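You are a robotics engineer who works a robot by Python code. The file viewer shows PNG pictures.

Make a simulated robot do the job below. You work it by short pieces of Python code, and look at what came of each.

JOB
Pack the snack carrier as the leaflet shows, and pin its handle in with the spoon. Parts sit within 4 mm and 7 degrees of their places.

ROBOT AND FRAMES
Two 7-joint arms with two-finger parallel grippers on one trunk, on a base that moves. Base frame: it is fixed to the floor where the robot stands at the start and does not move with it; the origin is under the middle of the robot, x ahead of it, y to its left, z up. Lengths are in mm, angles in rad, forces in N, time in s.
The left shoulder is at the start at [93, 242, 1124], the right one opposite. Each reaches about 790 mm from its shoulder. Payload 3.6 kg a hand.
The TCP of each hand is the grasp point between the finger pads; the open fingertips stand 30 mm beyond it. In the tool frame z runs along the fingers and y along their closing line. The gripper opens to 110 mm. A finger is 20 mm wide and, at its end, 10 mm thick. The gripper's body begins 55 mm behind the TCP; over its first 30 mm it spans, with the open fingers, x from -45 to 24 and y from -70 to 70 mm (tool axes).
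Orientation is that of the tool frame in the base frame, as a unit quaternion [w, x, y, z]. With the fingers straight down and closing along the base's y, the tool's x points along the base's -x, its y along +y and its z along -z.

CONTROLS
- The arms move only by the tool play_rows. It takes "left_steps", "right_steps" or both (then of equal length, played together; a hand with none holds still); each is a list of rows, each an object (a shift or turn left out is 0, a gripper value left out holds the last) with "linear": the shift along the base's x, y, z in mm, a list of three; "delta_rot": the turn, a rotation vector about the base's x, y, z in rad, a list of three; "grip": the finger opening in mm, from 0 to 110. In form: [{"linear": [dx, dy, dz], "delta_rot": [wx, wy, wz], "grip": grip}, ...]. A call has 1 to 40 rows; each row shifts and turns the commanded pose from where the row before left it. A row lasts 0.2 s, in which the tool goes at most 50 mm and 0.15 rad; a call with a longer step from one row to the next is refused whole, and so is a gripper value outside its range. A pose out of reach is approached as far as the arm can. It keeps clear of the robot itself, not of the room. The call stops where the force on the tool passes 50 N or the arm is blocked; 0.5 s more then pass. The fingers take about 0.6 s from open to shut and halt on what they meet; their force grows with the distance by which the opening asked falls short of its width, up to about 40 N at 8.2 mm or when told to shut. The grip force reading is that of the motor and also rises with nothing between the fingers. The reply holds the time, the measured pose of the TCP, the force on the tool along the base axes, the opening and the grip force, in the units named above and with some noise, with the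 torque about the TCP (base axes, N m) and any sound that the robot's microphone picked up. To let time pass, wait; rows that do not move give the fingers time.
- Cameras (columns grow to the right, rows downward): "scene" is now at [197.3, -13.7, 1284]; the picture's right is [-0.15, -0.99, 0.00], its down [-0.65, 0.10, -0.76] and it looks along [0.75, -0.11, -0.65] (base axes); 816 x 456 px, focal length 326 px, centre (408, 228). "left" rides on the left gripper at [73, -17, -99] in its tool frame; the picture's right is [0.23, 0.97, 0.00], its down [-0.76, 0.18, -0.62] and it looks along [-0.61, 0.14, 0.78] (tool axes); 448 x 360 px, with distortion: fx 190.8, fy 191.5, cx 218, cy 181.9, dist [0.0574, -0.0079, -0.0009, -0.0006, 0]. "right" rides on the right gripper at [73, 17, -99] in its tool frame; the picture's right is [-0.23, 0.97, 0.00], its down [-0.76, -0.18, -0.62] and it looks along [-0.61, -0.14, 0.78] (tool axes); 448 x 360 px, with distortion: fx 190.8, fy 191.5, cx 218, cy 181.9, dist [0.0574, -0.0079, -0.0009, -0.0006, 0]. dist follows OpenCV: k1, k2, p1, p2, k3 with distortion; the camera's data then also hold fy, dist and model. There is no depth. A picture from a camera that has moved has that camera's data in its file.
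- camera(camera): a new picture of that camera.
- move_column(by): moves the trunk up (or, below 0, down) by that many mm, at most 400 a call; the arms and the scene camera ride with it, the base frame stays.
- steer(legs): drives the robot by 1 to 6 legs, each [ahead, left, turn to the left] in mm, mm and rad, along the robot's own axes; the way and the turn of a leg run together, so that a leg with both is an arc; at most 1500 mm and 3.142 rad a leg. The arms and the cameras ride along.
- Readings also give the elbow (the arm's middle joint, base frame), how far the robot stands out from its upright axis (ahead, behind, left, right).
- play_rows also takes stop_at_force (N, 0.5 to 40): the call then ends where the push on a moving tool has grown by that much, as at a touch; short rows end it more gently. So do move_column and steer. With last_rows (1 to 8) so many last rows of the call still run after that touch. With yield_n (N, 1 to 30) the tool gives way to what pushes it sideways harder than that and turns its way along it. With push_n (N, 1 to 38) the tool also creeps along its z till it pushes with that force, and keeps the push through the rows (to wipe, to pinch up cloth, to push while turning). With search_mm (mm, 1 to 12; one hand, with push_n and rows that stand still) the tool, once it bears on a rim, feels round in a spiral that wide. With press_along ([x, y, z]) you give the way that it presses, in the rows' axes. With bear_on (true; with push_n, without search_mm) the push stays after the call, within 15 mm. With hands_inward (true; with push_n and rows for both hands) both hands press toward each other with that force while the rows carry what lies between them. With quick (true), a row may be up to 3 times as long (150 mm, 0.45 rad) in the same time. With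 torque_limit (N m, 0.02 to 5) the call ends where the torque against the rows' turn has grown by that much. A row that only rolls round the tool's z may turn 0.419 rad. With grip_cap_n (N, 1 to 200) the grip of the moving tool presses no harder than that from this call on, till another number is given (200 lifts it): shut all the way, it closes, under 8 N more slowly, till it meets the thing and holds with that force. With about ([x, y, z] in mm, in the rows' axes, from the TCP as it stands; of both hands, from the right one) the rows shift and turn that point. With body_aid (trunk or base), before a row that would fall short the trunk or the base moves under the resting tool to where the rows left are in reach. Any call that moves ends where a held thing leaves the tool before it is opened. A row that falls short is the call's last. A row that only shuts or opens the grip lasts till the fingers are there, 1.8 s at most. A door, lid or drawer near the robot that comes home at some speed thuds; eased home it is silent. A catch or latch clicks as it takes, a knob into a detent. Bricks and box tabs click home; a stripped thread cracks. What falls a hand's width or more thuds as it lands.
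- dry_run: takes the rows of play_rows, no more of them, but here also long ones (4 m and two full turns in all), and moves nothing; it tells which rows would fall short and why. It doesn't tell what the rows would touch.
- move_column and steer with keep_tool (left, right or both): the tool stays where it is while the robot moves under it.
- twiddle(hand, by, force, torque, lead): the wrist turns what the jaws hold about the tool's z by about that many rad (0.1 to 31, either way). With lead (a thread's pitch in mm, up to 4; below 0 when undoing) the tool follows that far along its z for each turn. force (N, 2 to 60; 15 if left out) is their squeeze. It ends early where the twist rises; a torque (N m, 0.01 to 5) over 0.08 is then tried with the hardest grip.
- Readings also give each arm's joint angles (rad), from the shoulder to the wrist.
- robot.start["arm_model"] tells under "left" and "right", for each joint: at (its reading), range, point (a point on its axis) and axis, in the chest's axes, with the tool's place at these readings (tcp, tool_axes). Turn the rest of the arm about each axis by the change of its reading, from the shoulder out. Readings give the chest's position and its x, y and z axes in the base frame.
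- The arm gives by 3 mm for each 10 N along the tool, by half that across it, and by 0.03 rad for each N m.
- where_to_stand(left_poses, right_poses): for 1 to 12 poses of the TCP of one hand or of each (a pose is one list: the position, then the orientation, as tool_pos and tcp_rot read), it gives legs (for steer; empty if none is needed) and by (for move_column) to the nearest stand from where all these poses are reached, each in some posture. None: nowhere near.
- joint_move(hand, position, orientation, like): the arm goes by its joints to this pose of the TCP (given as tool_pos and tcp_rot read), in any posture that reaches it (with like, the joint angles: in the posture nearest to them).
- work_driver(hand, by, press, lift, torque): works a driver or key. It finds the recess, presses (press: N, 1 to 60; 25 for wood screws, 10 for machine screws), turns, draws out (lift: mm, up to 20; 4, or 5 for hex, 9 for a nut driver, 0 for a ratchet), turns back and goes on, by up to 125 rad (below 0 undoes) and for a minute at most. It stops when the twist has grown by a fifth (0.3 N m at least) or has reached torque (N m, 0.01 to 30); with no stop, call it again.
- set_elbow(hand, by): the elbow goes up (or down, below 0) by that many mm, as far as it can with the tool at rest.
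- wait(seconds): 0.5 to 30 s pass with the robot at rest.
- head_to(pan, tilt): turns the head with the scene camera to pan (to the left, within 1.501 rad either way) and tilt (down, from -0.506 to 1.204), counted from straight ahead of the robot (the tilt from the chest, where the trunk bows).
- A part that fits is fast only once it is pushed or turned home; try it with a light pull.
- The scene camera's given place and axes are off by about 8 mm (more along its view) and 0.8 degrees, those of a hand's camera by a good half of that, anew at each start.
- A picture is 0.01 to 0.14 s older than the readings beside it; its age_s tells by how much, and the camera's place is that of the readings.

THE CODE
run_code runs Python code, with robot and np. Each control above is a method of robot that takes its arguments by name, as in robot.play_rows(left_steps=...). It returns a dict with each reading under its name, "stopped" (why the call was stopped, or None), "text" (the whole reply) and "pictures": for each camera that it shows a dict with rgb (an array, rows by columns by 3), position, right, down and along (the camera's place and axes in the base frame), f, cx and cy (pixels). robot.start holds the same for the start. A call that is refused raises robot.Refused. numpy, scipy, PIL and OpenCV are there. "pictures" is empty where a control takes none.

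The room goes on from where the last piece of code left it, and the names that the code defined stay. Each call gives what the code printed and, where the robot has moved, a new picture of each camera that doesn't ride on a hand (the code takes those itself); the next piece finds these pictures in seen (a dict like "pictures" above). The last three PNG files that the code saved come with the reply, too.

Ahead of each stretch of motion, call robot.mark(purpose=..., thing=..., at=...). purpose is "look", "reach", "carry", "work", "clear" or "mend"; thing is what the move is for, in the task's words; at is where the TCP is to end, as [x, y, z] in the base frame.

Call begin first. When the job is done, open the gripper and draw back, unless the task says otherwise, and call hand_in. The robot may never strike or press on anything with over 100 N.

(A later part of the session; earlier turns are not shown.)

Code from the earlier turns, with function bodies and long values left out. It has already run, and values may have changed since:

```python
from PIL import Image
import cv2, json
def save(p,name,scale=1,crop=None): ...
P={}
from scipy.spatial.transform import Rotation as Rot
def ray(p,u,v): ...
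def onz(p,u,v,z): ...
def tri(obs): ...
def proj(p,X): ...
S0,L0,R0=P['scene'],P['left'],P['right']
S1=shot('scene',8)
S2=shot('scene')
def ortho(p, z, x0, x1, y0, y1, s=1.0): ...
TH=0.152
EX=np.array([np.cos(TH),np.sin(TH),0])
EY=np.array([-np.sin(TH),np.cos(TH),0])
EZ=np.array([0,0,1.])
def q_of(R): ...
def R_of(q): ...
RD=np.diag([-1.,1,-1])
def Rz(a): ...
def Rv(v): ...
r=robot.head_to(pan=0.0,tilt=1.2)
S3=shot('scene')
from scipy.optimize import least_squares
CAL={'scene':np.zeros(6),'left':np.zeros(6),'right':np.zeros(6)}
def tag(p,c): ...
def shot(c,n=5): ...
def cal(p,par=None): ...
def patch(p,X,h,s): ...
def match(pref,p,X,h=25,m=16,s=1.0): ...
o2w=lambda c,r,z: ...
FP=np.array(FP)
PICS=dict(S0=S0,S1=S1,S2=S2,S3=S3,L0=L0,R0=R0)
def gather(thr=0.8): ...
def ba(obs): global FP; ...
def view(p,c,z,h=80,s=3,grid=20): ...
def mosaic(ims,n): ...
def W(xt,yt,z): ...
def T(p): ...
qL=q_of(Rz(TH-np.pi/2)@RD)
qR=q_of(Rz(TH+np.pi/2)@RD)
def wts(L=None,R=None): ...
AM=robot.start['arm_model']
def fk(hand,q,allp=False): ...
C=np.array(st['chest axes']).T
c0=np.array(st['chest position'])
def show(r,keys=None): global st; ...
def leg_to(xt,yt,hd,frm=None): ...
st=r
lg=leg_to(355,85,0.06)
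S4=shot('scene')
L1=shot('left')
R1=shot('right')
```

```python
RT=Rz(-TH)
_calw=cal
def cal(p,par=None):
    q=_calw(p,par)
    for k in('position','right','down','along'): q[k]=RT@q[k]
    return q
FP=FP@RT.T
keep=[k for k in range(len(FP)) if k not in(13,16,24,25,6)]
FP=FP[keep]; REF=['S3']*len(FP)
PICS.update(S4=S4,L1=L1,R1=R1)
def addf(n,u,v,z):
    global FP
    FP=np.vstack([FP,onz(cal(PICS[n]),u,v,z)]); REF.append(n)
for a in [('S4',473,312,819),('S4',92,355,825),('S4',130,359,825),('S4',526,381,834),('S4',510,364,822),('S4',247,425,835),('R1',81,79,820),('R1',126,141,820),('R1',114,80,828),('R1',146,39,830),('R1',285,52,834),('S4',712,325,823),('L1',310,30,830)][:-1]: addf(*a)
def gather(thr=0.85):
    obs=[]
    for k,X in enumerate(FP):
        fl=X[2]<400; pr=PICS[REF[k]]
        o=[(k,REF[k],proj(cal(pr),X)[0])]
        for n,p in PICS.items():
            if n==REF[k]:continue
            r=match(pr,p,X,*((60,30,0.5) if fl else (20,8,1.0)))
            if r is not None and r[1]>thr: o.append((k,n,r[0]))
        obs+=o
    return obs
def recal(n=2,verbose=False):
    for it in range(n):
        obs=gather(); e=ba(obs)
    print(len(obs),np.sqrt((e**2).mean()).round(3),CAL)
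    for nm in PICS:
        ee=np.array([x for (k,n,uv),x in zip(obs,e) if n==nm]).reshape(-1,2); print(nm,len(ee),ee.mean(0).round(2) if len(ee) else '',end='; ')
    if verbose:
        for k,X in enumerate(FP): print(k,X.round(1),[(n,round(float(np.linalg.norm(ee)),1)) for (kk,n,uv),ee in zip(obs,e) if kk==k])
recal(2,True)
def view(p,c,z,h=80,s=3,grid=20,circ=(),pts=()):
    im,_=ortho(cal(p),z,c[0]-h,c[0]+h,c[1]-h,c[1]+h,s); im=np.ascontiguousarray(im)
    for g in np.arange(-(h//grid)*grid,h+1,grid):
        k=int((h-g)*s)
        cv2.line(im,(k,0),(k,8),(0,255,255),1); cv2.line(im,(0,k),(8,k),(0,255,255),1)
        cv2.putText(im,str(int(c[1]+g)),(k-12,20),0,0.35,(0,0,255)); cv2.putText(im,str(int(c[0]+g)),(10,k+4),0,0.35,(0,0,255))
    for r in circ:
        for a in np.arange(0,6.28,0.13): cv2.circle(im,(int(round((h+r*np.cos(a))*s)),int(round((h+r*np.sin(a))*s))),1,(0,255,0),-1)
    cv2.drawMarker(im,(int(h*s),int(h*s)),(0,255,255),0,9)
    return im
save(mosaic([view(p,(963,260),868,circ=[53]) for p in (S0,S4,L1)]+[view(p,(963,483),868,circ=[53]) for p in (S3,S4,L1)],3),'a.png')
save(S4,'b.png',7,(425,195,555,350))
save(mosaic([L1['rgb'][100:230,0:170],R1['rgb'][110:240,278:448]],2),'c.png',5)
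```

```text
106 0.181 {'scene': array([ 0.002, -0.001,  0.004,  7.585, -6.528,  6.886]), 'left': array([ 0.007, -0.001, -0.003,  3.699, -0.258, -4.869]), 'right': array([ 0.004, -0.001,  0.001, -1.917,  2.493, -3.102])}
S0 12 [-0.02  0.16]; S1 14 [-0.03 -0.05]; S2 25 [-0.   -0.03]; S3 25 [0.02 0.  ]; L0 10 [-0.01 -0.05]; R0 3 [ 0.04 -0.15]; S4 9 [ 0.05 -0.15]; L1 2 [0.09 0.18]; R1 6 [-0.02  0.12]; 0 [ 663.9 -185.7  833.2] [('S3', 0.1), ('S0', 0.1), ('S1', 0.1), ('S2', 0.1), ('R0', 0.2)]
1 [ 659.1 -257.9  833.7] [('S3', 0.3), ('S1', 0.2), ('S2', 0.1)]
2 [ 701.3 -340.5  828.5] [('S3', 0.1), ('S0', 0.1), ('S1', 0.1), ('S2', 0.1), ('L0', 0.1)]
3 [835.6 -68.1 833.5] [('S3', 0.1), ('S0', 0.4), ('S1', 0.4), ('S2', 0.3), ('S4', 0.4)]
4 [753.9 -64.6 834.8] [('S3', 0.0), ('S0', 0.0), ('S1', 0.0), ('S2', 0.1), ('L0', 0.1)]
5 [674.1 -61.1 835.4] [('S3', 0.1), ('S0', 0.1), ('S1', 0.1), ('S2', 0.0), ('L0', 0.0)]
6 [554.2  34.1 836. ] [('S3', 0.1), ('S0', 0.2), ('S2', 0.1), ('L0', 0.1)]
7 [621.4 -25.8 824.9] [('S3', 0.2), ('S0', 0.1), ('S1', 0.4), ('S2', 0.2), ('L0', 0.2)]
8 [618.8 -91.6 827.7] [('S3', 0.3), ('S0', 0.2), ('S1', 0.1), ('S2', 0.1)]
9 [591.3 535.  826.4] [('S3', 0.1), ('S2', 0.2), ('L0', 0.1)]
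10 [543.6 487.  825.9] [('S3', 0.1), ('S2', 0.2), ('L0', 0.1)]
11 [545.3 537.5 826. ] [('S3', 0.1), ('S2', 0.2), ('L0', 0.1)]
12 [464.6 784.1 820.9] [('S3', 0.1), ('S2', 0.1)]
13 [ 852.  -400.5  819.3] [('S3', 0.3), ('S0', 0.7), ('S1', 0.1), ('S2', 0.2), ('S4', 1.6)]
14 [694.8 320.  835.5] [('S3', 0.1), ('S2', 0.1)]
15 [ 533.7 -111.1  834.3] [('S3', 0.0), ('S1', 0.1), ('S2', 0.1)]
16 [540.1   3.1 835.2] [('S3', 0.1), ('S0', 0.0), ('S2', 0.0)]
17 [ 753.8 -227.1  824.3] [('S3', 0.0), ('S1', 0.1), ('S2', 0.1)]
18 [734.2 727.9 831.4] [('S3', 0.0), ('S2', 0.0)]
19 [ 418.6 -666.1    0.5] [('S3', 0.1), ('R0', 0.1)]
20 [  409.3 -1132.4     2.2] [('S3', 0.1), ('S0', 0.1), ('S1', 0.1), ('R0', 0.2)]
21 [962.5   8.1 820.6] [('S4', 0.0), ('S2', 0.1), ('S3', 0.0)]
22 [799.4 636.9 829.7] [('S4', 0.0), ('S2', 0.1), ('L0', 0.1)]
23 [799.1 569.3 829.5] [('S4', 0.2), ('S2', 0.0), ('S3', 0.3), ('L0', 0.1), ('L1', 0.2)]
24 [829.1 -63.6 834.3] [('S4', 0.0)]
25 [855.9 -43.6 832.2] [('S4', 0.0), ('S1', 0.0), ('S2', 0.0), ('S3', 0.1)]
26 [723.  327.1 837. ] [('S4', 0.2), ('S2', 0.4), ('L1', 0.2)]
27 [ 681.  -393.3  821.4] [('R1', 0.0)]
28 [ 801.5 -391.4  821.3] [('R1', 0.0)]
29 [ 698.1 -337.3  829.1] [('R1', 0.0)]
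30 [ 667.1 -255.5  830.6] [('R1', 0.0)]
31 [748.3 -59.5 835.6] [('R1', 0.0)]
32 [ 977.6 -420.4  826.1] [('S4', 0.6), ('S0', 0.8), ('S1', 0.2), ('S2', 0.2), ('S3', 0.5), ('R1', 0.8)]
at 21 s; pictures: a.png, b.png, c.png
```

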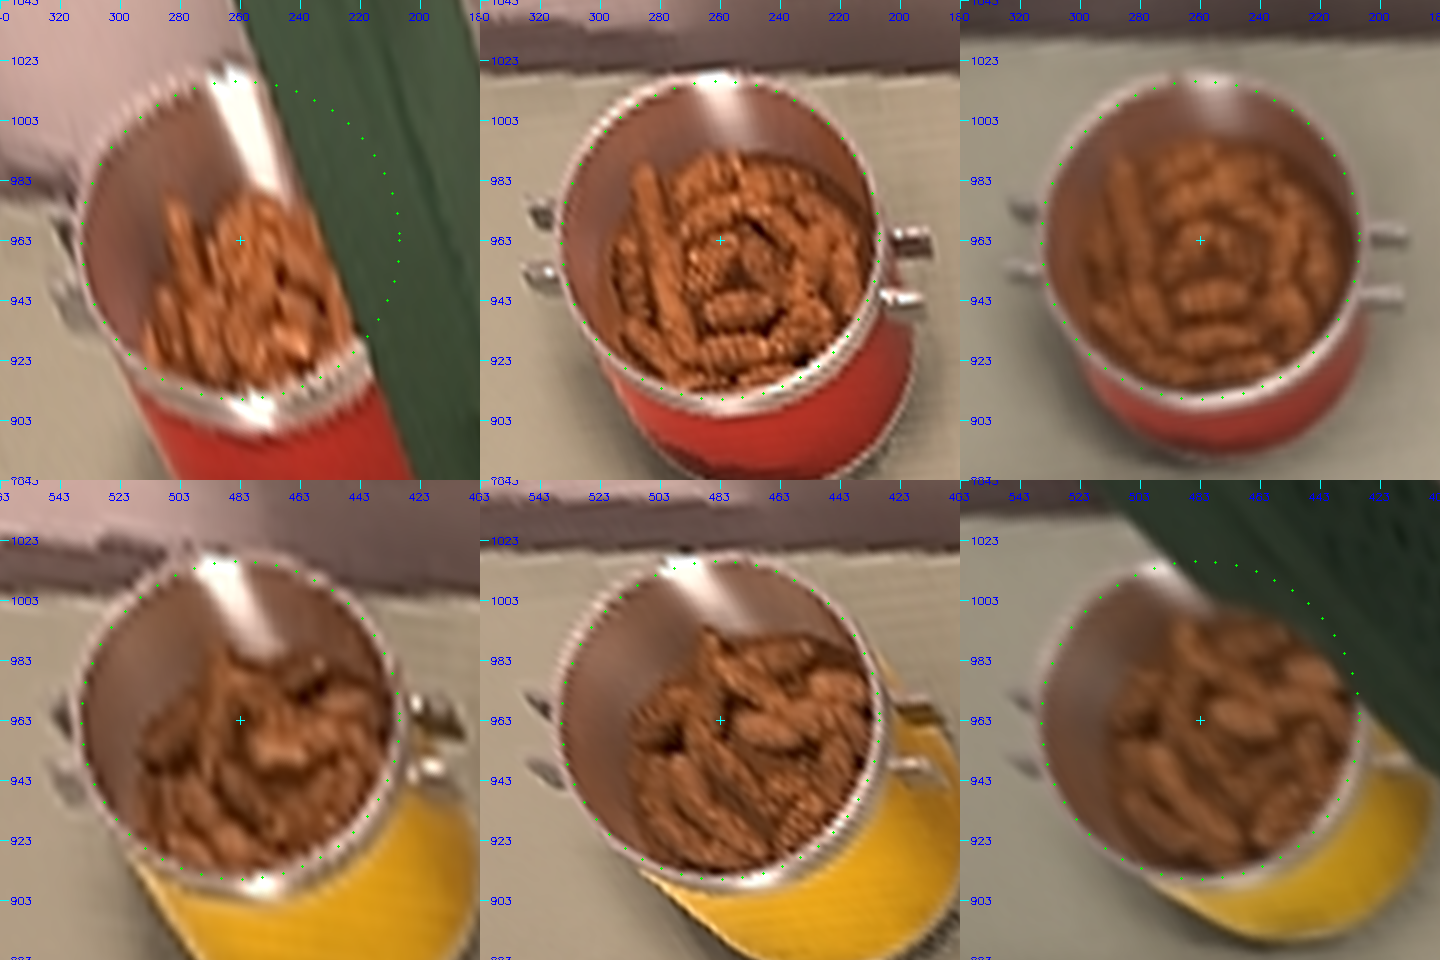

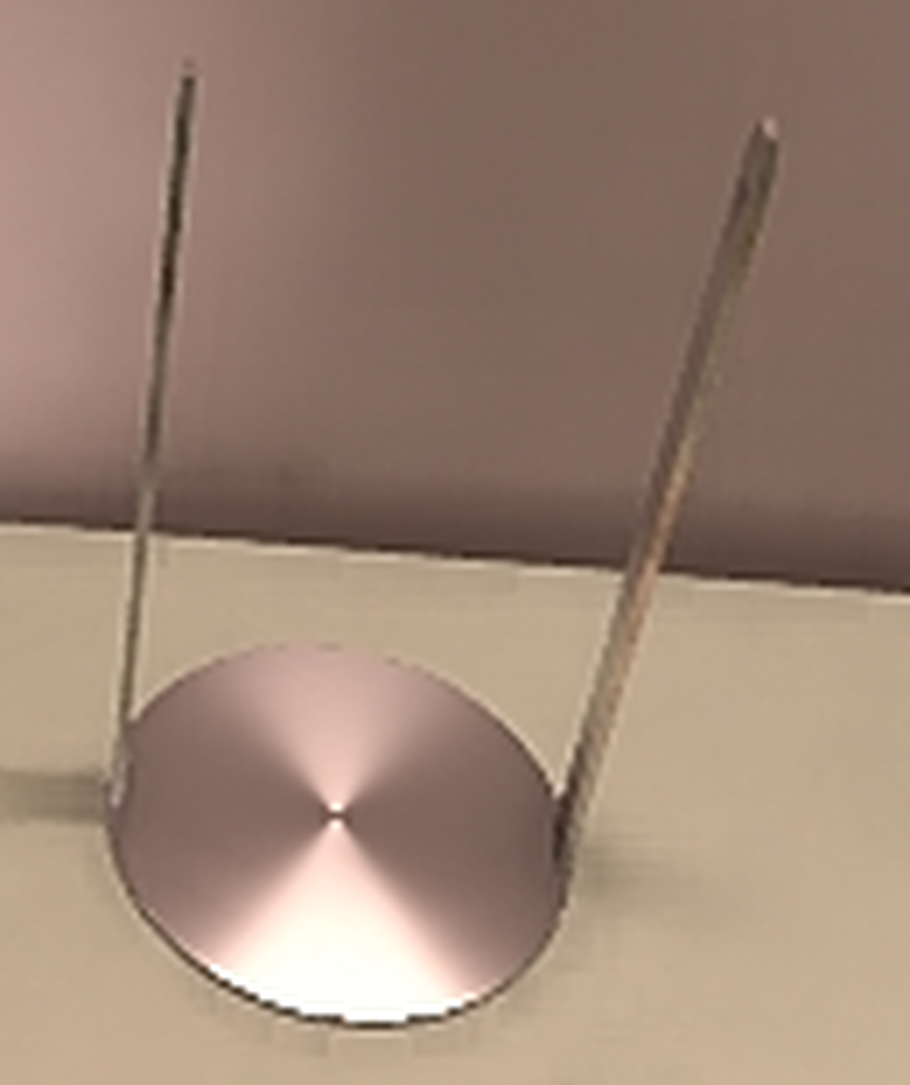

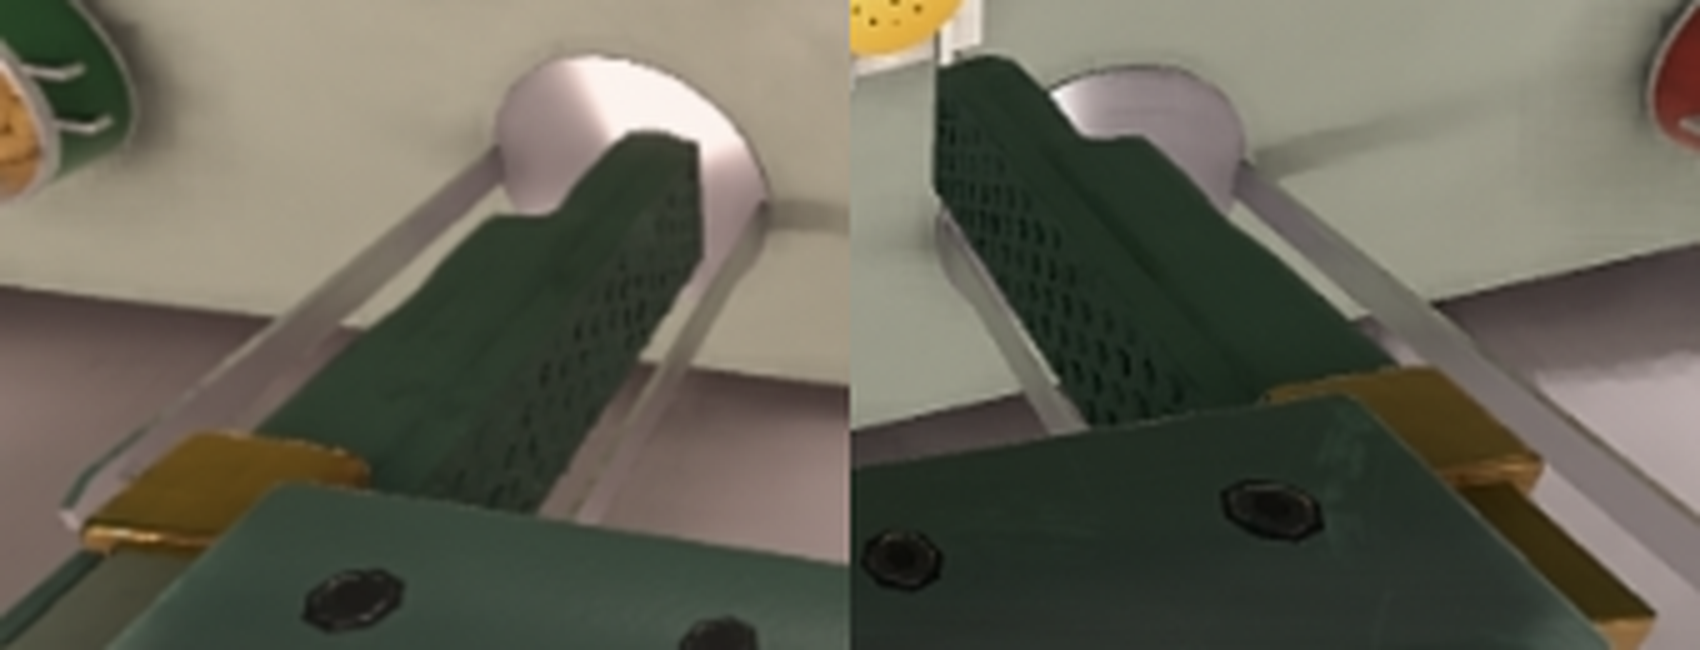

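```python
c=cal
print('L tip',tri([(c(S0),243.8,93),(c(S1),108.5,293),(c(S2),523.5,184),(c(S4),452,203.9)]))
print('R tip',tri([(c(S0),301.8,89),(c(S1),166.5,271.5),(c(S2),565.5,196),(c(S4),534.7,211.9),(c(L1),13.5,203.5)]))
def zoom(p,box,s,lines=(),col=(0,255,0),dots=True):
    x0,y0,x1,y1=box
    im=np.array(Image.fromarray(p['rgb']).crop(box).resize((int((x1-x0)*s),int((y1-y0)*s)),Image.BICUBIC))
    for L in lines:
        uv=(proj(cal(p),np.array(L))-[x0,y0])*s
        if dots:
            for a in uv:
                if np.all(np.abs(a)<1e4): cv2.circle(im,(int(round(a[0])),int(round(a[1]))),1,col,-1)
        else: cv2.polylines(im,[uv.round().astype(np.int32)],False,col,1)
    return im
def plane(p,o,a,b,ha,hb,s=4,grid=10):
    # picture on the plane through o; right = a, up = b
    o,a,b=map(lambda v:np.array(v,float),(o,a,b))
    A,B=np.meshgrid(np.arange(-ha,ha,1/s),np.arange(hb,-hb,-1/s))
    pts=o+A.reshape(-1,1)*a+B.reshape(-1,1)*b
    uv=proj(cal(p),pts).reshape(A.shape+(2,)).astype(np.float32)
    im=cv2.remap(p['rgb'],uv[...,0]-.5,uv[...,1]-.5,cv2.INTER_CUBIC)
    for g in np.arange(-(ha//grid)*grid,ha+1,grid):
        k=int((ha+g)*s); cv2.line(im,(k,0),(k,8),(0,255,255),1); cv2.putText(im,str(int(g)),(k-8,20),0,0.35,(0,0,255))
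    for g in np.arange(-(hb//grid)*grid,hb+1,grid):
        k=int((hb-g)*s); cv2.line(im,(0,k),(8,k),(0,255,255),1); cv2.putText(im,str(int(g)),(10,k+4),0,0.35,(0,0,255)); cv2.circle(im,(int(ha*s),k),1,(0,255,0),-1)
    return im
ex,ey,ez=np.eye(3)
save(mosaic([plane(p,(962.5,y,940),ex,ez,35,130,3.5) for y in(68,-52) for p in (L1,R1,S4)],6),'a.png')
```

```text
L tip (array([ 968.016,   67.692, 1056.541]), [1.6, 0.9, 2.3, 0.5])
R tip (array([ 955.299,  -49.788, 1058.313]), [1.3, 1.0, 1.8, 1.5, 1.0])
at 21 s; pictures: a.png
```

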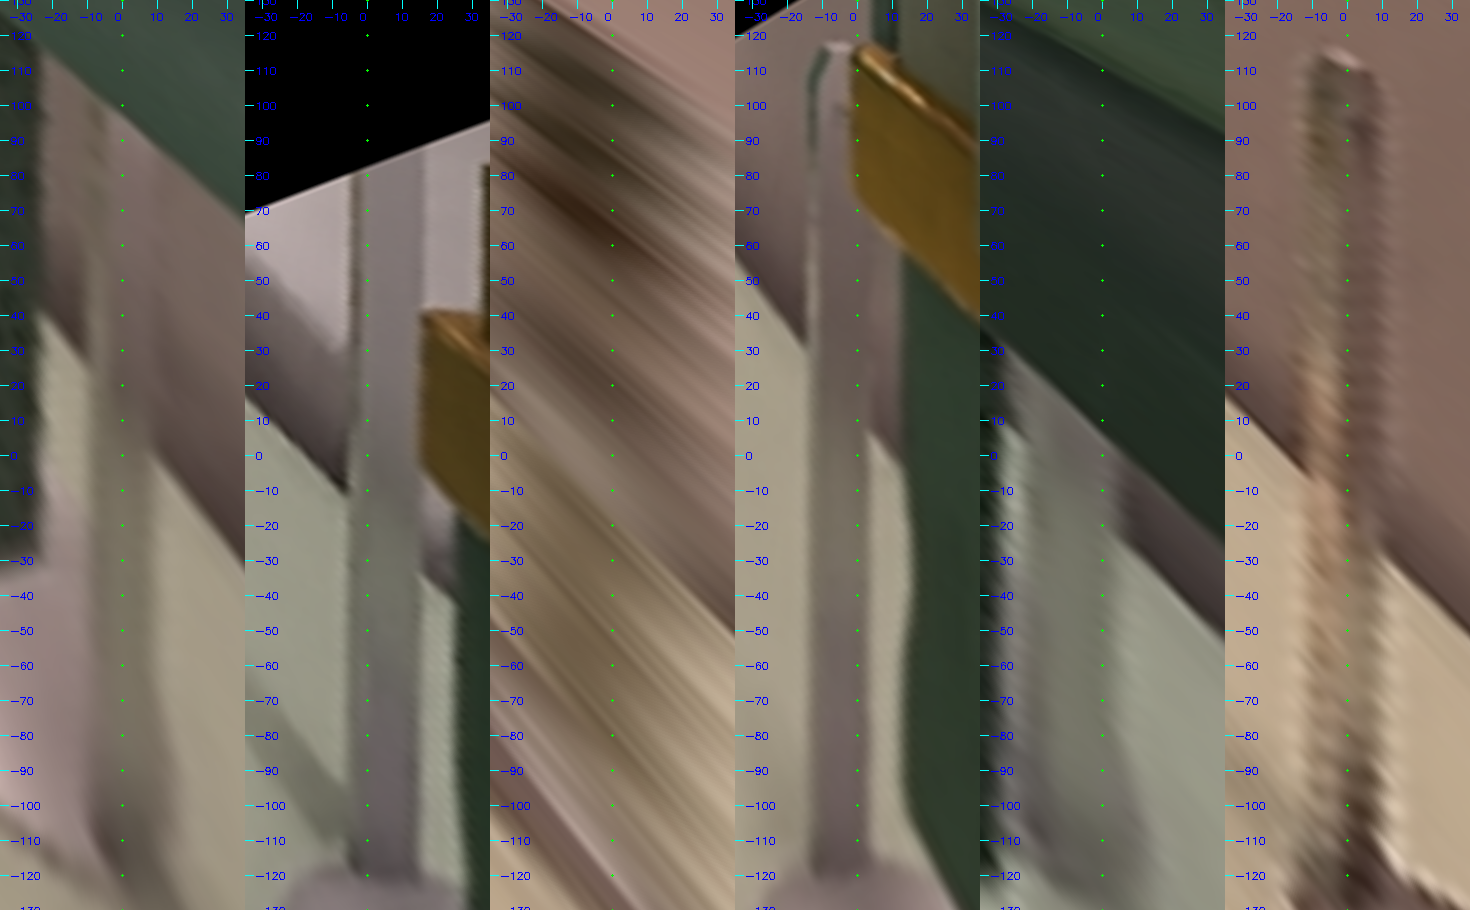

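```python
from scipy.spatial.transform import Slerp
from scipy.ndimage import uniform_filter1d
def pose(h,s=None):
    s=s or st; return RT@np.array(s[h+'_tool_pos'],float), RT@R_of(s[h+'_tcp_rot'])
def down(yaw): return Rz(yaw)@RD
def mark(purpose,thing,p): robot.mark(purpose=purpose,thing=thing,at=[float(a) for a in RT.T@np.array(p,float)])
CMD={}
def plan(h,wps,v=40,w=0.13,blend=40,grip=None,gspan=(0,0.7),start=None,n=None,ease=True):
    p0,R0=start or CMD.get(h) or pose(h)
    Ps=[p0]; Rs=[R0]
    for a in wps:
        Ps.append(np.array(a[0],float)); Rs.append(Rs[-1] if len(a)<2 or a[1] is None else a[1])
    Ps=np.array(Ps); RR=Rot.from_matrix(np.array(Rs))
    seg=np.array([max(np.linalg.norm(Ps[i+1]-Ps[i]),(RR[i+1]*RR[i].inv()).magnitude()*v/w,1e-3) for i in range(len(wps))])
    S=np.r_[0,np.cumsum(seg)]; s=np.linspace(0,S[-1],1001)
    D=np.stack([np.interp(s,S,Ps[:,k]) for k in range(3)],1)
    for i in range(1,len(wps)):
        b=min(blend,seg[i-1]/2,seg[i]/2); m=np.abs(s-S[i])<b
        A=Ps[i]+(Ps[i-1]-Ps[i])*b/seg[i-1]; B=Ps[i]+(Ps[i+1]-Ps[i])*b/seg[i]; t=((s[m]-S[i]+b)/(2*b))[:,None]
        D[m]=(1-t)**2*A+2*t*(1-t)*Ps[i]+t*t*B
    N=n or int(np.ceil(S[-1]/v+(1.8 if ease else 0)))
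    wt=np.ones(N)
    if ease and N>=3:
        for k,f in enumerate((0.35,0.75)):
            wt[k]=min(wt[k],f); wt[-1-k]=min(wt[-1-k],f)
    sk=np.r_[0,np.cumsum(wt)]/wt.sum()*S[-1]; sk=np.clip(sk,0,S[-1])
    Pk=np.stack([np.interp(sk,s,D[:,k]) for k in range(3)],1); Rk=Slerp(S,RR)(sk)
    rows=[]; g0=st[h+'_width']
    for k in range(N):
        row=dict(linear=[float(a) for a in RT.T@(Pk[k+1]-Pk[k])],delta_rot=[float(a) for a in RT.T@(Rk[k+1]*Rk[k].inv()).as_rotvec()])
        if grip is not None:
            f=np.clip(((k+1)/N-gspan[0])/(gspan[1]-gspan[0]),0,1)
            if f>0: row['grip']=float(np.clip(g0+(grip-g0)*f,0,110))
        rows.append(row)
    return rows,(Ps[-1],Rs[-1])
def go(h,wps,opts={},pre=[],post=[],**kw):
    rows,end=plan(h,wps,**kw)
    r=robot.play_rows(**{h+'_steps':pre+rows+post},**opts); show(r,[h])
    p,R=pose(h); err=p-end[0]
    print('  err',err.round(1),Rot.from_matrix(R@end[1].T).as_rotvec())
    CMD[h]=end if (r['stopped'] is None and np.linalg.norm(err)<4) else None
    return r
def dry(h,wps,**kw):
    rows,end=plan(h,wps,**kw); print(len(rows),robot.dry_run(**{h+'_steps':rows})['text'])
yawR=-0.07; Rg=down(-np.pi/2+yawR); pg=np.array([911.1,263.7,930])
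dry('left',[(pg+[0,0,50],Rg),(pg,)],grip=24)
dry('left',[(pg-[0,0,50],Rg),((910,200,1110),),((910,12,1125),),((910,12,880),)],grip=24)
mark('reach','red tin',pg-[0,0,48])
go('left',[(pg+[0,0,50],Rg),(pg,)],grip=24)
L2=shot('left'); S5=shot('scene')
save(L2,'a.png',2.5); save(S5,'b.png',4,(230,80,560,350))
save(mosaic([view(p,(963,260),868,circ=[53],s=4) for p in (L2,S5)],2),'c.png')
```

```text
15 every row is in reach
31 every row is in reach
t 25.4 stopped: None | base [340.3, 139.8, 0.059] chest [406.3, 150.1, 1161.9] bow 0.176
  left T [911.6 261.9 930.7] rot [-0.004  0.    -1.645] F [0.4, 0.2, 0.2] M [0.01, -0.01, 0.01] w 23.8 0.0 
     q [1.539, 0.726, -1.388, 1.646, 2.079, -1.995, 0.009] elbT [ 726.  484. 1112.]
  > left joints allow a turn about the tool's z of: [3.316, -3.491]
  err [ 0.5 -1.8  0.7] [-0.002  0.003 -0.004]
at 25 s; pictures: scene, a.png, b.png, c.png
```

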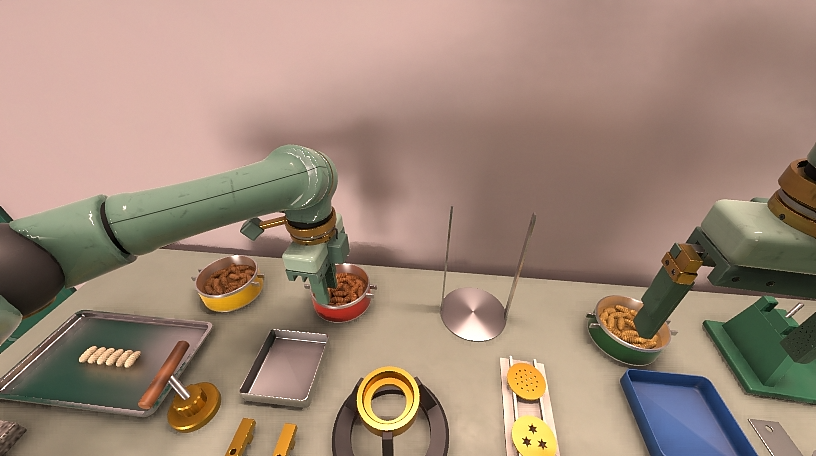

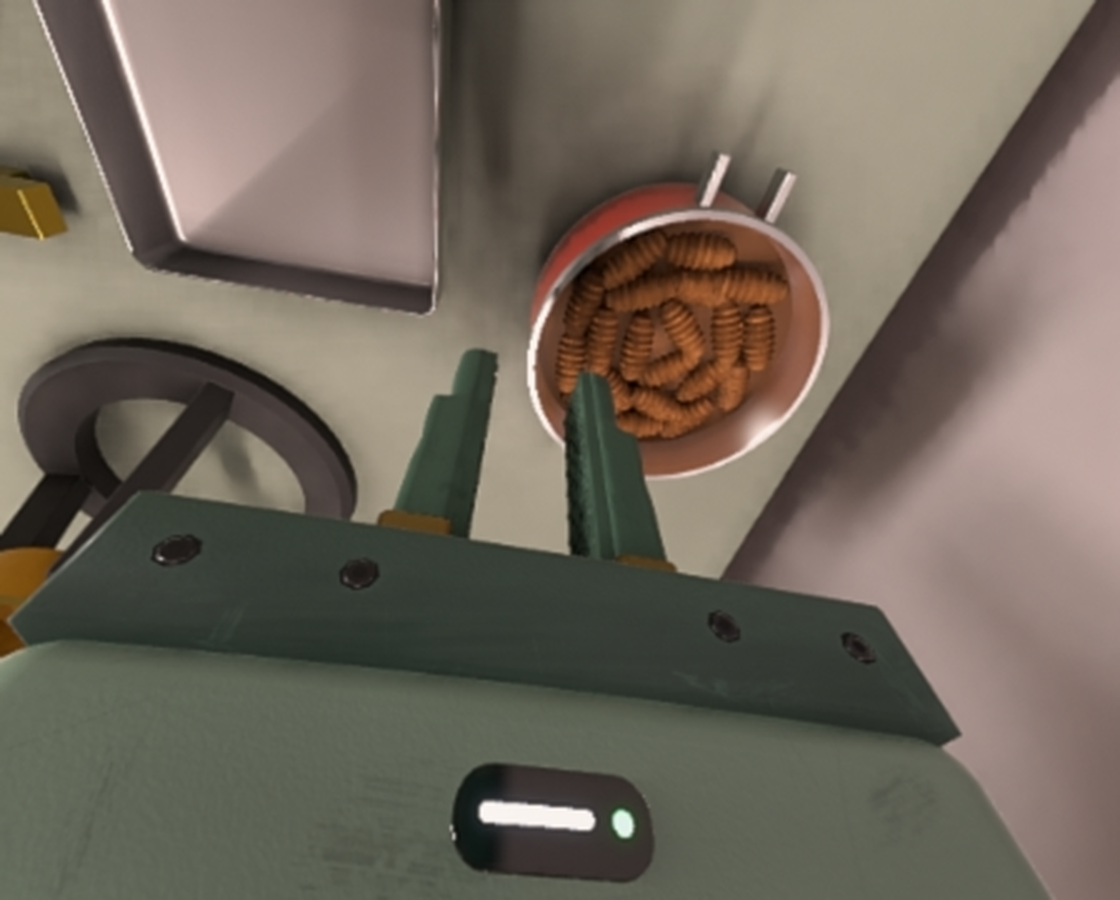

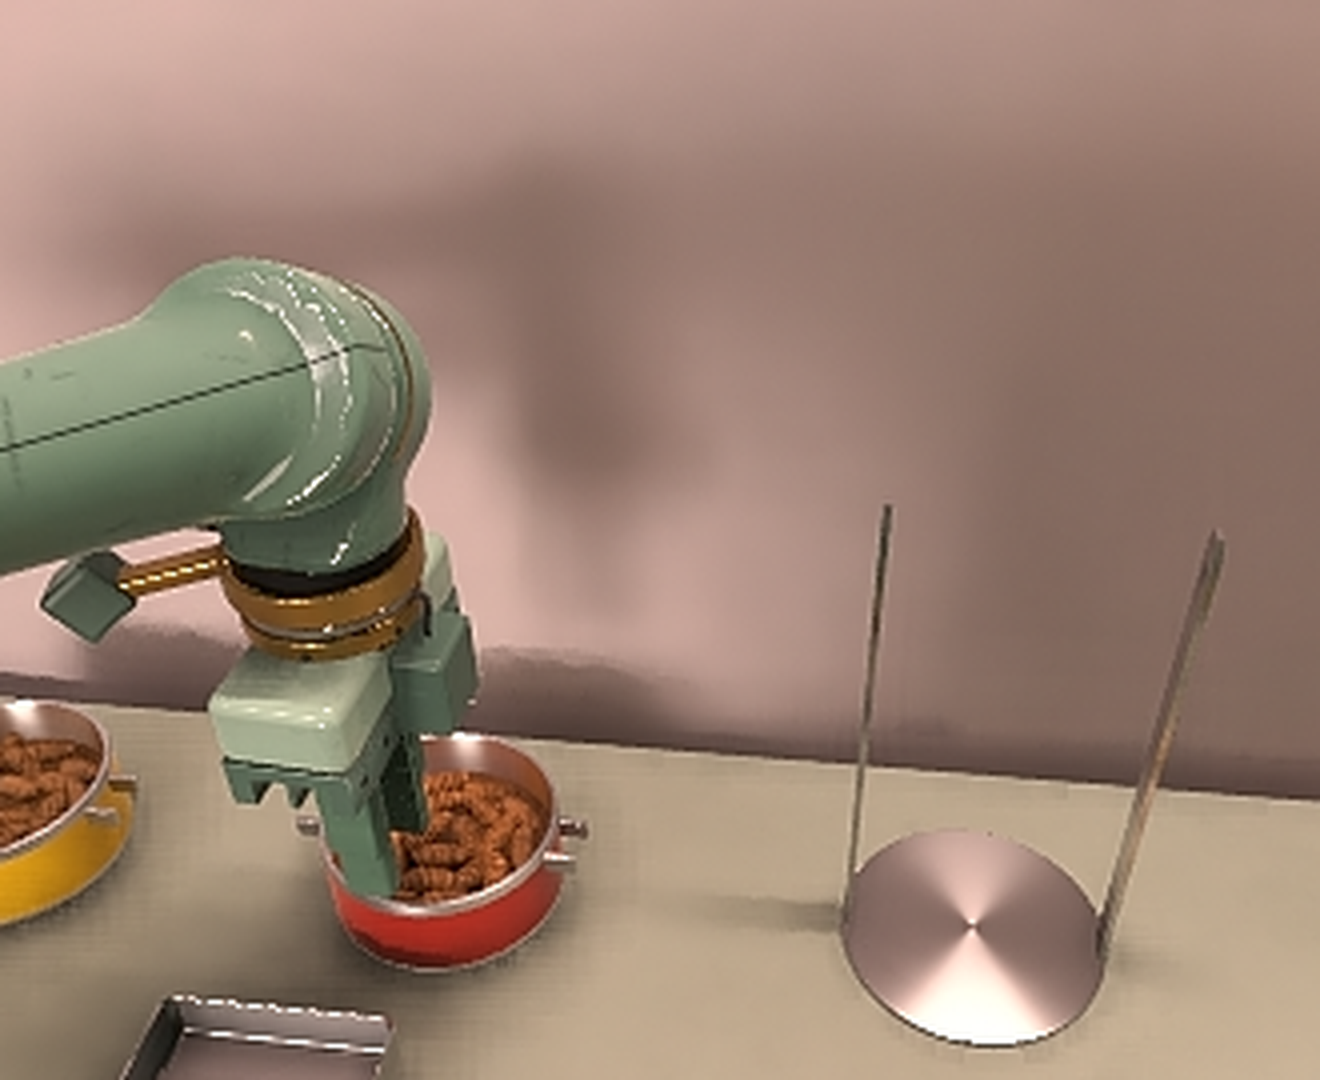

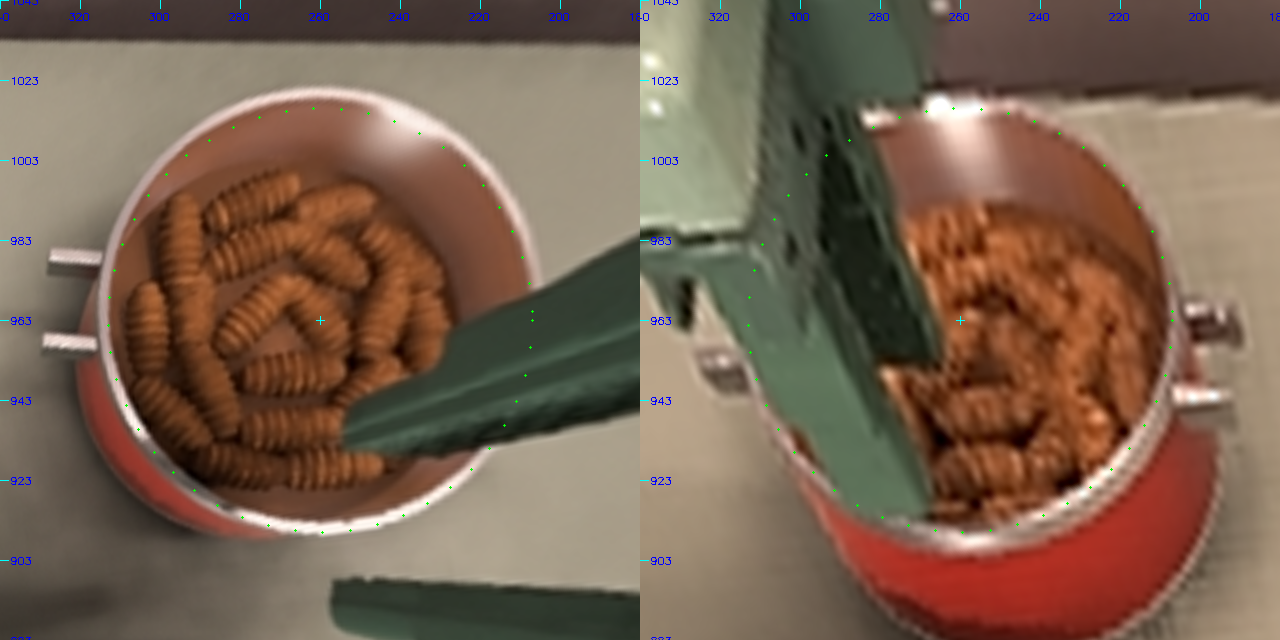

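```python
from scipy.ndimage import map_coordinates, gaussian_filter
PICS.update(L2=L2,S5=S5)
TIN=dict(red=np.array([963.5,260.]),yel=np.array([963,482.]),grn=np.array([934,-248.]),blu=np.array([566,-232.]))
RIM=np.array([52.5,868.])
def rimedge(p,C,Rm=np.eye(3),r0=52.5,half=5,n=72,thr=6):
    cp=cal(p); g=p['rgb'][...,2].astype(float); H,W=g.shape; out=[]
    rs=np.arange(r0-half,r0+half,0.1)
    for a in np.arange(n)*2*np.pi/n:
        pts=np.array(C)+np.outer(rs,Rm@[np.cos(a),np.sin(a),0]); uv=proj(cp,pts)
        if uv.min()<2 or uv[:,0].max()>W-2 or uv[:,1].max()>H-2 or ((pts[0]-cp['position'])@cp['along'])<10: continue
        v=gaussian_filter(map_coordinates(g,[uv[:,1]-.5,uv[:,0]-.5],order=3,prefilter=False),3); d=np.gradient(v)
        i=d.argmax(); step=np.linalg.norm(uv[1]-uv[0])
        if 4<i<len(rs)-5 and d[i]/step>thr: out.append(uv[i])
    return np.array(out).reshape(-1,2)
def rays(cp,uv):
    uv=np.array(uv,float).reshape(-1,2)
    if cp.get('dist') is not None:
        K=np.array([[cp['f'],0,cp['cx']],[0,cp['fy'],cp['cy']],[0,0,1.]]); xy=cv2.undistortPoints(uv[:,None,:],K,np.array(cp['dist'],float))[:,0]
    else: xy=(uv-[cp['cx'],cp['cy']])/cp['f']
    return cp['along']+xy[:,:1]*cp['right']+xy[:,1:]*cp['down']
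def circres(cp,uv,C,r,nrm=np.array([0,0,1.])):
    d=rays(cp,uv); X=cp['position']+d*(((C-cp['position'])@nrm)/(d@nrm))[:,None]
    e=X-C; rr=np.linalg.norm(e,axis=1); u=e/rr[:,None]; t=np.cross(nrm,u)
    a=proj(cp,C+u*r); b=proj(cp,C+u*r+t*0.1)-a; b/=np.linalg.norm(b,axis=1)[:,None]
    w=uv-a; return np.abs(w[:,0]*b[:,1]-w[:,1]*b[:,0])*np.sign(rr-r)
RIMOBS=[('red',n) for n in('S4','L1','L2')]+[('yel',n) for n in('S3','S4','L1')]+[('grn',n) for n in('S0','S1','S2','S3','R1','S4')]
BIAS={'scene':0.,'left':0.,'right':0.}
def res_of(p,X):
    cp=cal(p); a=proj(cp,[X,X+ex,X+ey]); return 1/np.linalg.svd(np.stack([a[1]-a[0],a[2]-a[0]]))[1].min()
def match(pref,p,X,h=25,m=16,s=1.0):
    X=np.array(X,float); r1,r2=res_of(pref,X),res_of(p,X); rm=max(r1,r2)
    if X[2]>400 and rm>4.5: return None
    ims=[]
    for q,rq,hh in((pref,r1,h),(p,r2,h+m)):
        im,uv=ortho(cal(q),X[2],X[0]-hh,X[0]+hh,X[1]-hh,X[1]+hh,s); H,W=q['rgb'].shape[:2]; n=int(round(2*hh*s)); im=im[:n,:n]
        if uv.min()<0 or uv[...,0].max()>W or uv[...,1].max()>H: return None
        sg=max(0.5,np.sqrt((0.8*rm)**2-(0.45*rq)**2)*s)
        im=np.log(cv2.GaussianBlur(im.astype(np.float32),(0,0),sg)+25); ims.append((im-im.mean((0,1))).astype(np.float32))
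    c=cv2.matchTemplate(ims[1],ims[0],cv2.TM_CCOEFF_NORMED); i,j=np.unravel_index(c.argmax(),c.shape)
    if i in(0,c.shape[0]-1) or j in(0,c.shape[1]-1): return None
    di=(c[i-1,j]-c[i+1,j])/(2*(c[i-1,j]-2*c[i,j]+c[i+1,j])); dj=(c[i,j-1]-c[i,j+1])/(2*(c[i,j-1]-2*c[i,j]+c[i,j+1]))
    return proj(cal(p),X-np.array([(i+di)/s-m,(j+dj)/s-m,0]))[0],c[i,j]
addf('L2',268,133,848); addf('L2',12,82,836)
def ba(obs):
    global FP,RIM
    cams=list(CAL); tn=list(TIN)
    ro=[(t,n,rimedge(PICS[n],[*TIN[t],RIM[1]],r0=RIM[0])) for t,n in RIMOBS]
    grp={n:(np.array([k for k,nn,uv in obs if nn==n]),np.array([uv for k,nn,uv in obs if nn==n]),np.array([i for i,o in enumerate(obs) if o[1]==n])) for n in PICS}
    pn=list(PICS); nF=FP.size
    def unp(v):
        C={c:v[6*i:6*i+6] for i,c in enumerate(cams)}; X=v[18:18+nF].reshape(-1,3); w=v[18+nF:]
        return C,X,dict(zip(tn,w[:8].reshape(4,2))),w[8:10],dict(zip(cams,w[10:13])),dict(zip(pn,w[13:].reshape(-1,6)))
    def res(v):
        C,X,TT,rim,bias,J=unp(v)
        cp={n:cal(p,C[p['cam']]+J[n]) for n,p in PICS.items()}
        E=np.zeros((len(obs),2))
        for n,(ks,uvs,ii) in grp.items():
            if len(ks): E[ii]=(proj(cp[n],X[ks])-uvs)/0.4
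        rr=[(circres(cp[n],uv,np.array([*TT[t],rim[1]]),rim[0])-bias[PICS[n]['cam']])/0.6 for t,n,uv in ro if len(uv)]
        pr=[C['scene'][:3]/0.012,C['scene'][3:]/7,C['left'][:3]/0.008,C['left'][3:]/4,C['right'][:3]/0.008,C['right'][3:]/4,((X-FP)/100).ravel(),np.concatenate([TT[t]-TIN[t] for t in tn])/50,np.array(list(bias.values()))/0.5]+[J[n]/np.array([.0006]*3+[.25]*3) for n in pn]
        return np.concatenate([E.ravel()]+rr+pr)
    v0=np.concatenate([CAL[c] for c in cams]+[FP.ravel()]+[TIN[t] for t in tn]+[RIM,[BIAS[c] for c in cams],np.zeros(6*len(pn))])
    s=least_squares(res,v0,loss='cauchy',x_scale='jac',max_nfev=12)
    C,FP,TT,RIM,bias,J=unp(s.x); CAL.update(C); TIN.update(TT); BIAS.update(bias)
    return s.fun[:2*len(obs)].reshape(-1,2)*0.4
import time; t0=time.time()
recal(1); print(TIN,RIM,BIAS,time.time()-t0); print(FP[-2:])
save(mosaic([view(p,TIN['red'],RIM[1],circ=[RIM[0]],s=3) for p in (L2,L1,S4)]+[view(p,TIN['red'],RIM[1]-4,circ=[RIM[0]],s=3) for p in (L2,L1,S4)],3),'c.png')
def fingers(h,s=None):
    p,R=pose(h,s); w=(s or st)[h+'_width']/2
    return [[p+R@[x,sg*w,z] for x,z in [(10,-55),(10,30),(-10,30),(-10,-55)]] for sg in(1,-1)]
save(zoom(L2,(140,120,290,240),7,fingers('left'),dots=False),'a.png')
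```

```text
109 0.563 {'scene': array([ 0.003, -0.001,  0.005,  8.086, -6.303,  6.793]), 'left': array([ 0.006, -0.001, -0.002,  3.108, -0.519, -4.172]), 'right': array([ 0.003, -0.002,  0.002, -1.783,  2.995, -3.758])}
S0 12 [-0.05 -0.14]; S1 12 [-0.04 -0.07]; S2 20 [-0.01 -0.04]; S3 26 [-0.    0.05]; L0 9 [-0.01 -0.01]; R0 3 [ 0.01 -0.24]; S4 9 [-0.01 -0.15]; L1 2 [0.09 0.08]; R1 6 [-0.04 -0.02]; L2 2 [ 3.71 -0.  ]; S5 8 [-0.   -0.16]; {'red': array([964.085, 259.834]), 'yel': array([964.058, 483.637]), 'grn': array([ 935.529, -248.377]), 'blu': array([ 566., -232.])} [ 53.168 868.773] {'scene': np.float64(-0.30586482378128105), 'left': np.float64(-0.527923982638648), 'right': np.float64(-0.49743285863709075)} 2.763725519180298
[[971.61  269.199 851.399]
 [726.253 269.607 836.225]]
at 25 s; pictures: c.png, a.png
```

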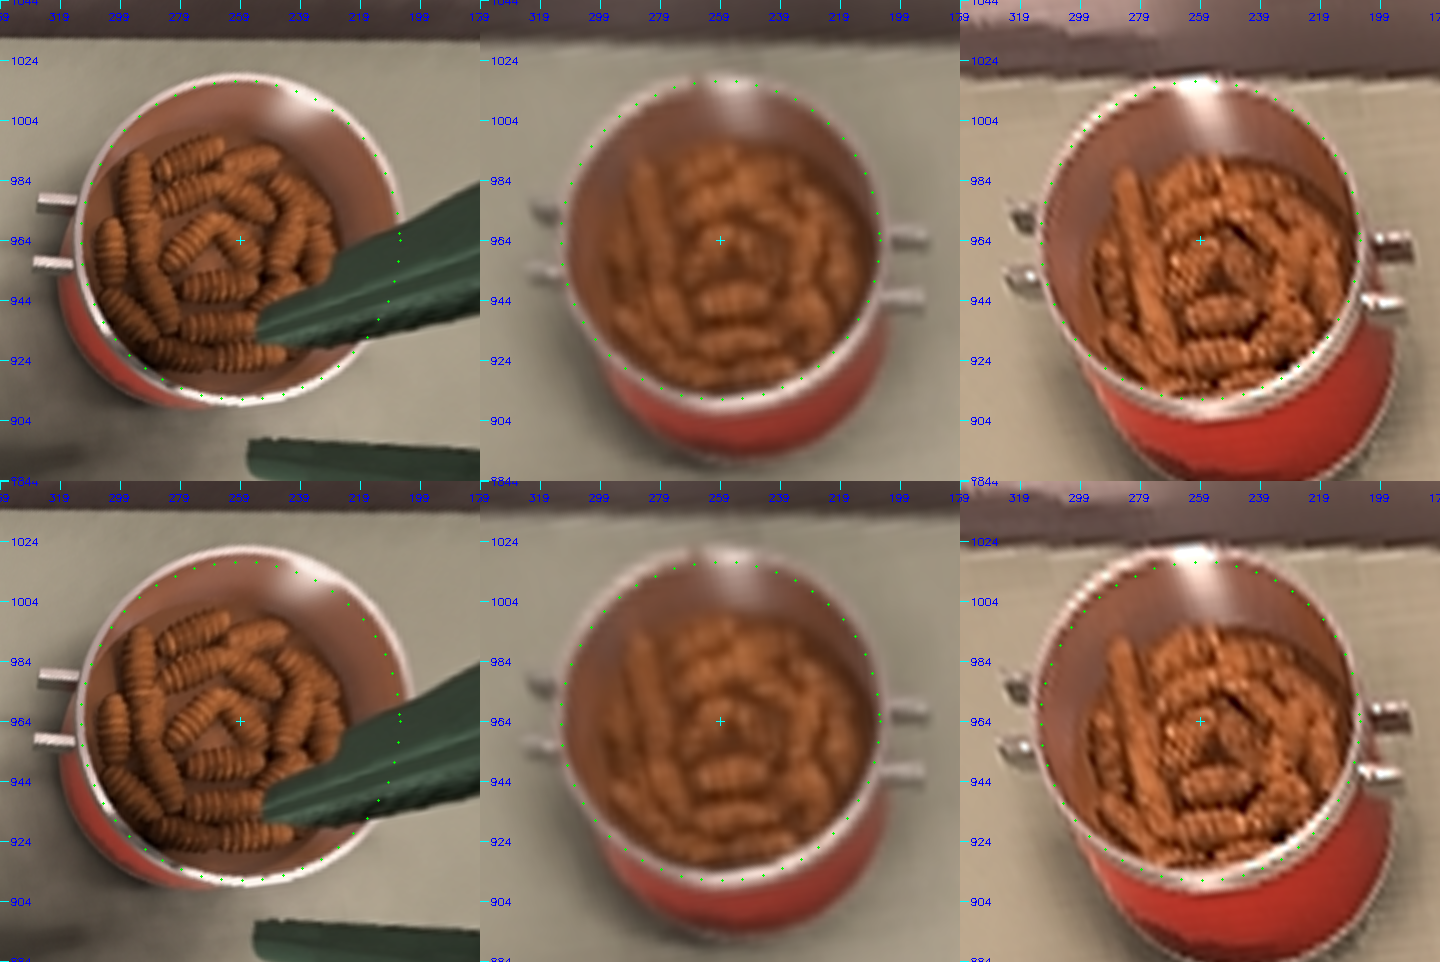

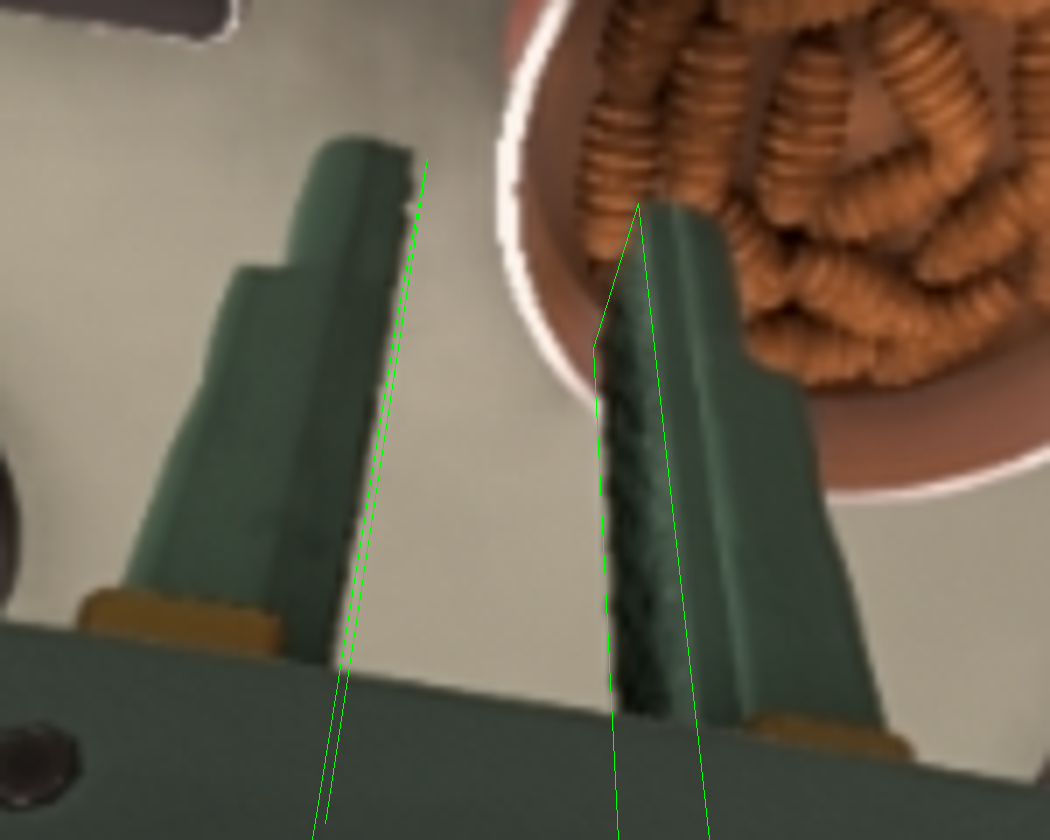

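```python
MOUNT={}
for h in('left','right'):
    p=P[h]; Rt=R_of(robot.start[h+'_tcp_rot']); M=np.stack([p['right'],p['down'],p['along']],1)
    print(Rt.T@(p['position']-np.array(robot.start[h+'_tool_pos'])),(Rt.T@M).T.round(4).tolist())
Mr=np.array([[-0.2275,0.9738,0.0],[-0.7604,-0.1776,-0.6247],[-0.6083,-0.1421,0.7809]]).T
Ml=np.array([[0.2275,0.9738,0.0],[-0.7604,0.1776,-0.6247],[-0.6083,0.1421,0.7809]]).T
MOUNT={'left':(np.array([73,-17,-99.]),Ml),'right':(np.array([73,17,-99.]),Mr)}
def toolof(p):
    t,Mm=MOUNT[p['cam']]; M=np.stack([p['right'],p['down'],p['along']],1); U,_,Vt=np.linalg.svd(M@Mm.T); R=U@Vt
    return RT@(p['position']-R@t),RT@R
print(toolof(L2)[0],pose('left')[0],Rot.from_matrix(toolof(L2)[1]@pose('left')[1].T).as_rotvec())
print(toolof(R1)[0],pose('right')[0],Rot.from_matrix(toolof(R1)[1]@pose('right')[1].T).as_rotvec())
print([robot.camera(camera='left')['pictures']['left']['position'] for i in range(3)])
CMD['left']=None
Rg=down(-np.pi/2-0.065); pg=np.array([910.7,263.6,881])
mark('reach','red tin',pg)
go('left',[(pg+[0,0,25],Rg),(pg,)],grip=14,v=10,opts=dict(stop_at_force=4))
L3=shot('left'); save(L3,'a.png',2.5); save(view(L3,TIN['red'],RIM[1],circ=[RIM[0]],s=4),'b.png')
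```

```text
[ 72.536 -16.258 -98.378] [[0.2261, 0.9741, 0.0033], [-0.7615, 0.1788, -0.623], [-0.6074, 0.1383, 0.7822]]
[ 72.1  18.5 -98.4] [[-0.2275, 0.9738, 0.0006], [-0.7604, -0.1773, -0.6249], [-0.6084, -0.1426, 0.7807]]
[911.878 263.316 931.413] [911.565 261.895 930.7  ] [ 0.002 -0.001 -0.   ]
[ 757.855 -169.06  1093.606] [ 758.358 -168.975 1094.8  ] [0.003 0.002 0.001]
[array([ 839.1,  469.9, 1030.4]), array([ 839.1,  469.9, 1030.4]), array([ 839.1,  469.9, 1030.4])]
t 28.1 stopped: stopped in row 7 (left hand): the force on the tool changed by as much as was asked; the commanded pose now lies on the row's line, as far along as the tool got | base [340.3, 139.8, 0.059] chest [406.1, 150.1, 1161.9] bow 0.176
  left T [910.4 263.5 887.4] rot [ 0.005  0.002 -1.637] F [-0.3, 0.6, 0.7] M [0.04, -0.04, 0.0] w 15.1 0.1 
     q [1.443, 0.721, -1.388, 1.634, 1.951, -1.911, -0.037] elbT [ 722.  481. 1085.]
  > left joints allow a turn about the tool's z of: [3.316, -3.142]
  > stopped in row 7 (left hand): the force on the tool changed by as much as was asked; the commanded pose now lies on the row's line, as far along as the tool got
  err [-0.3 -0.1  6.4] [ 0.004 -0.002 -0.001]
at 28 s; pictures: scene, a.png, b.png
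```

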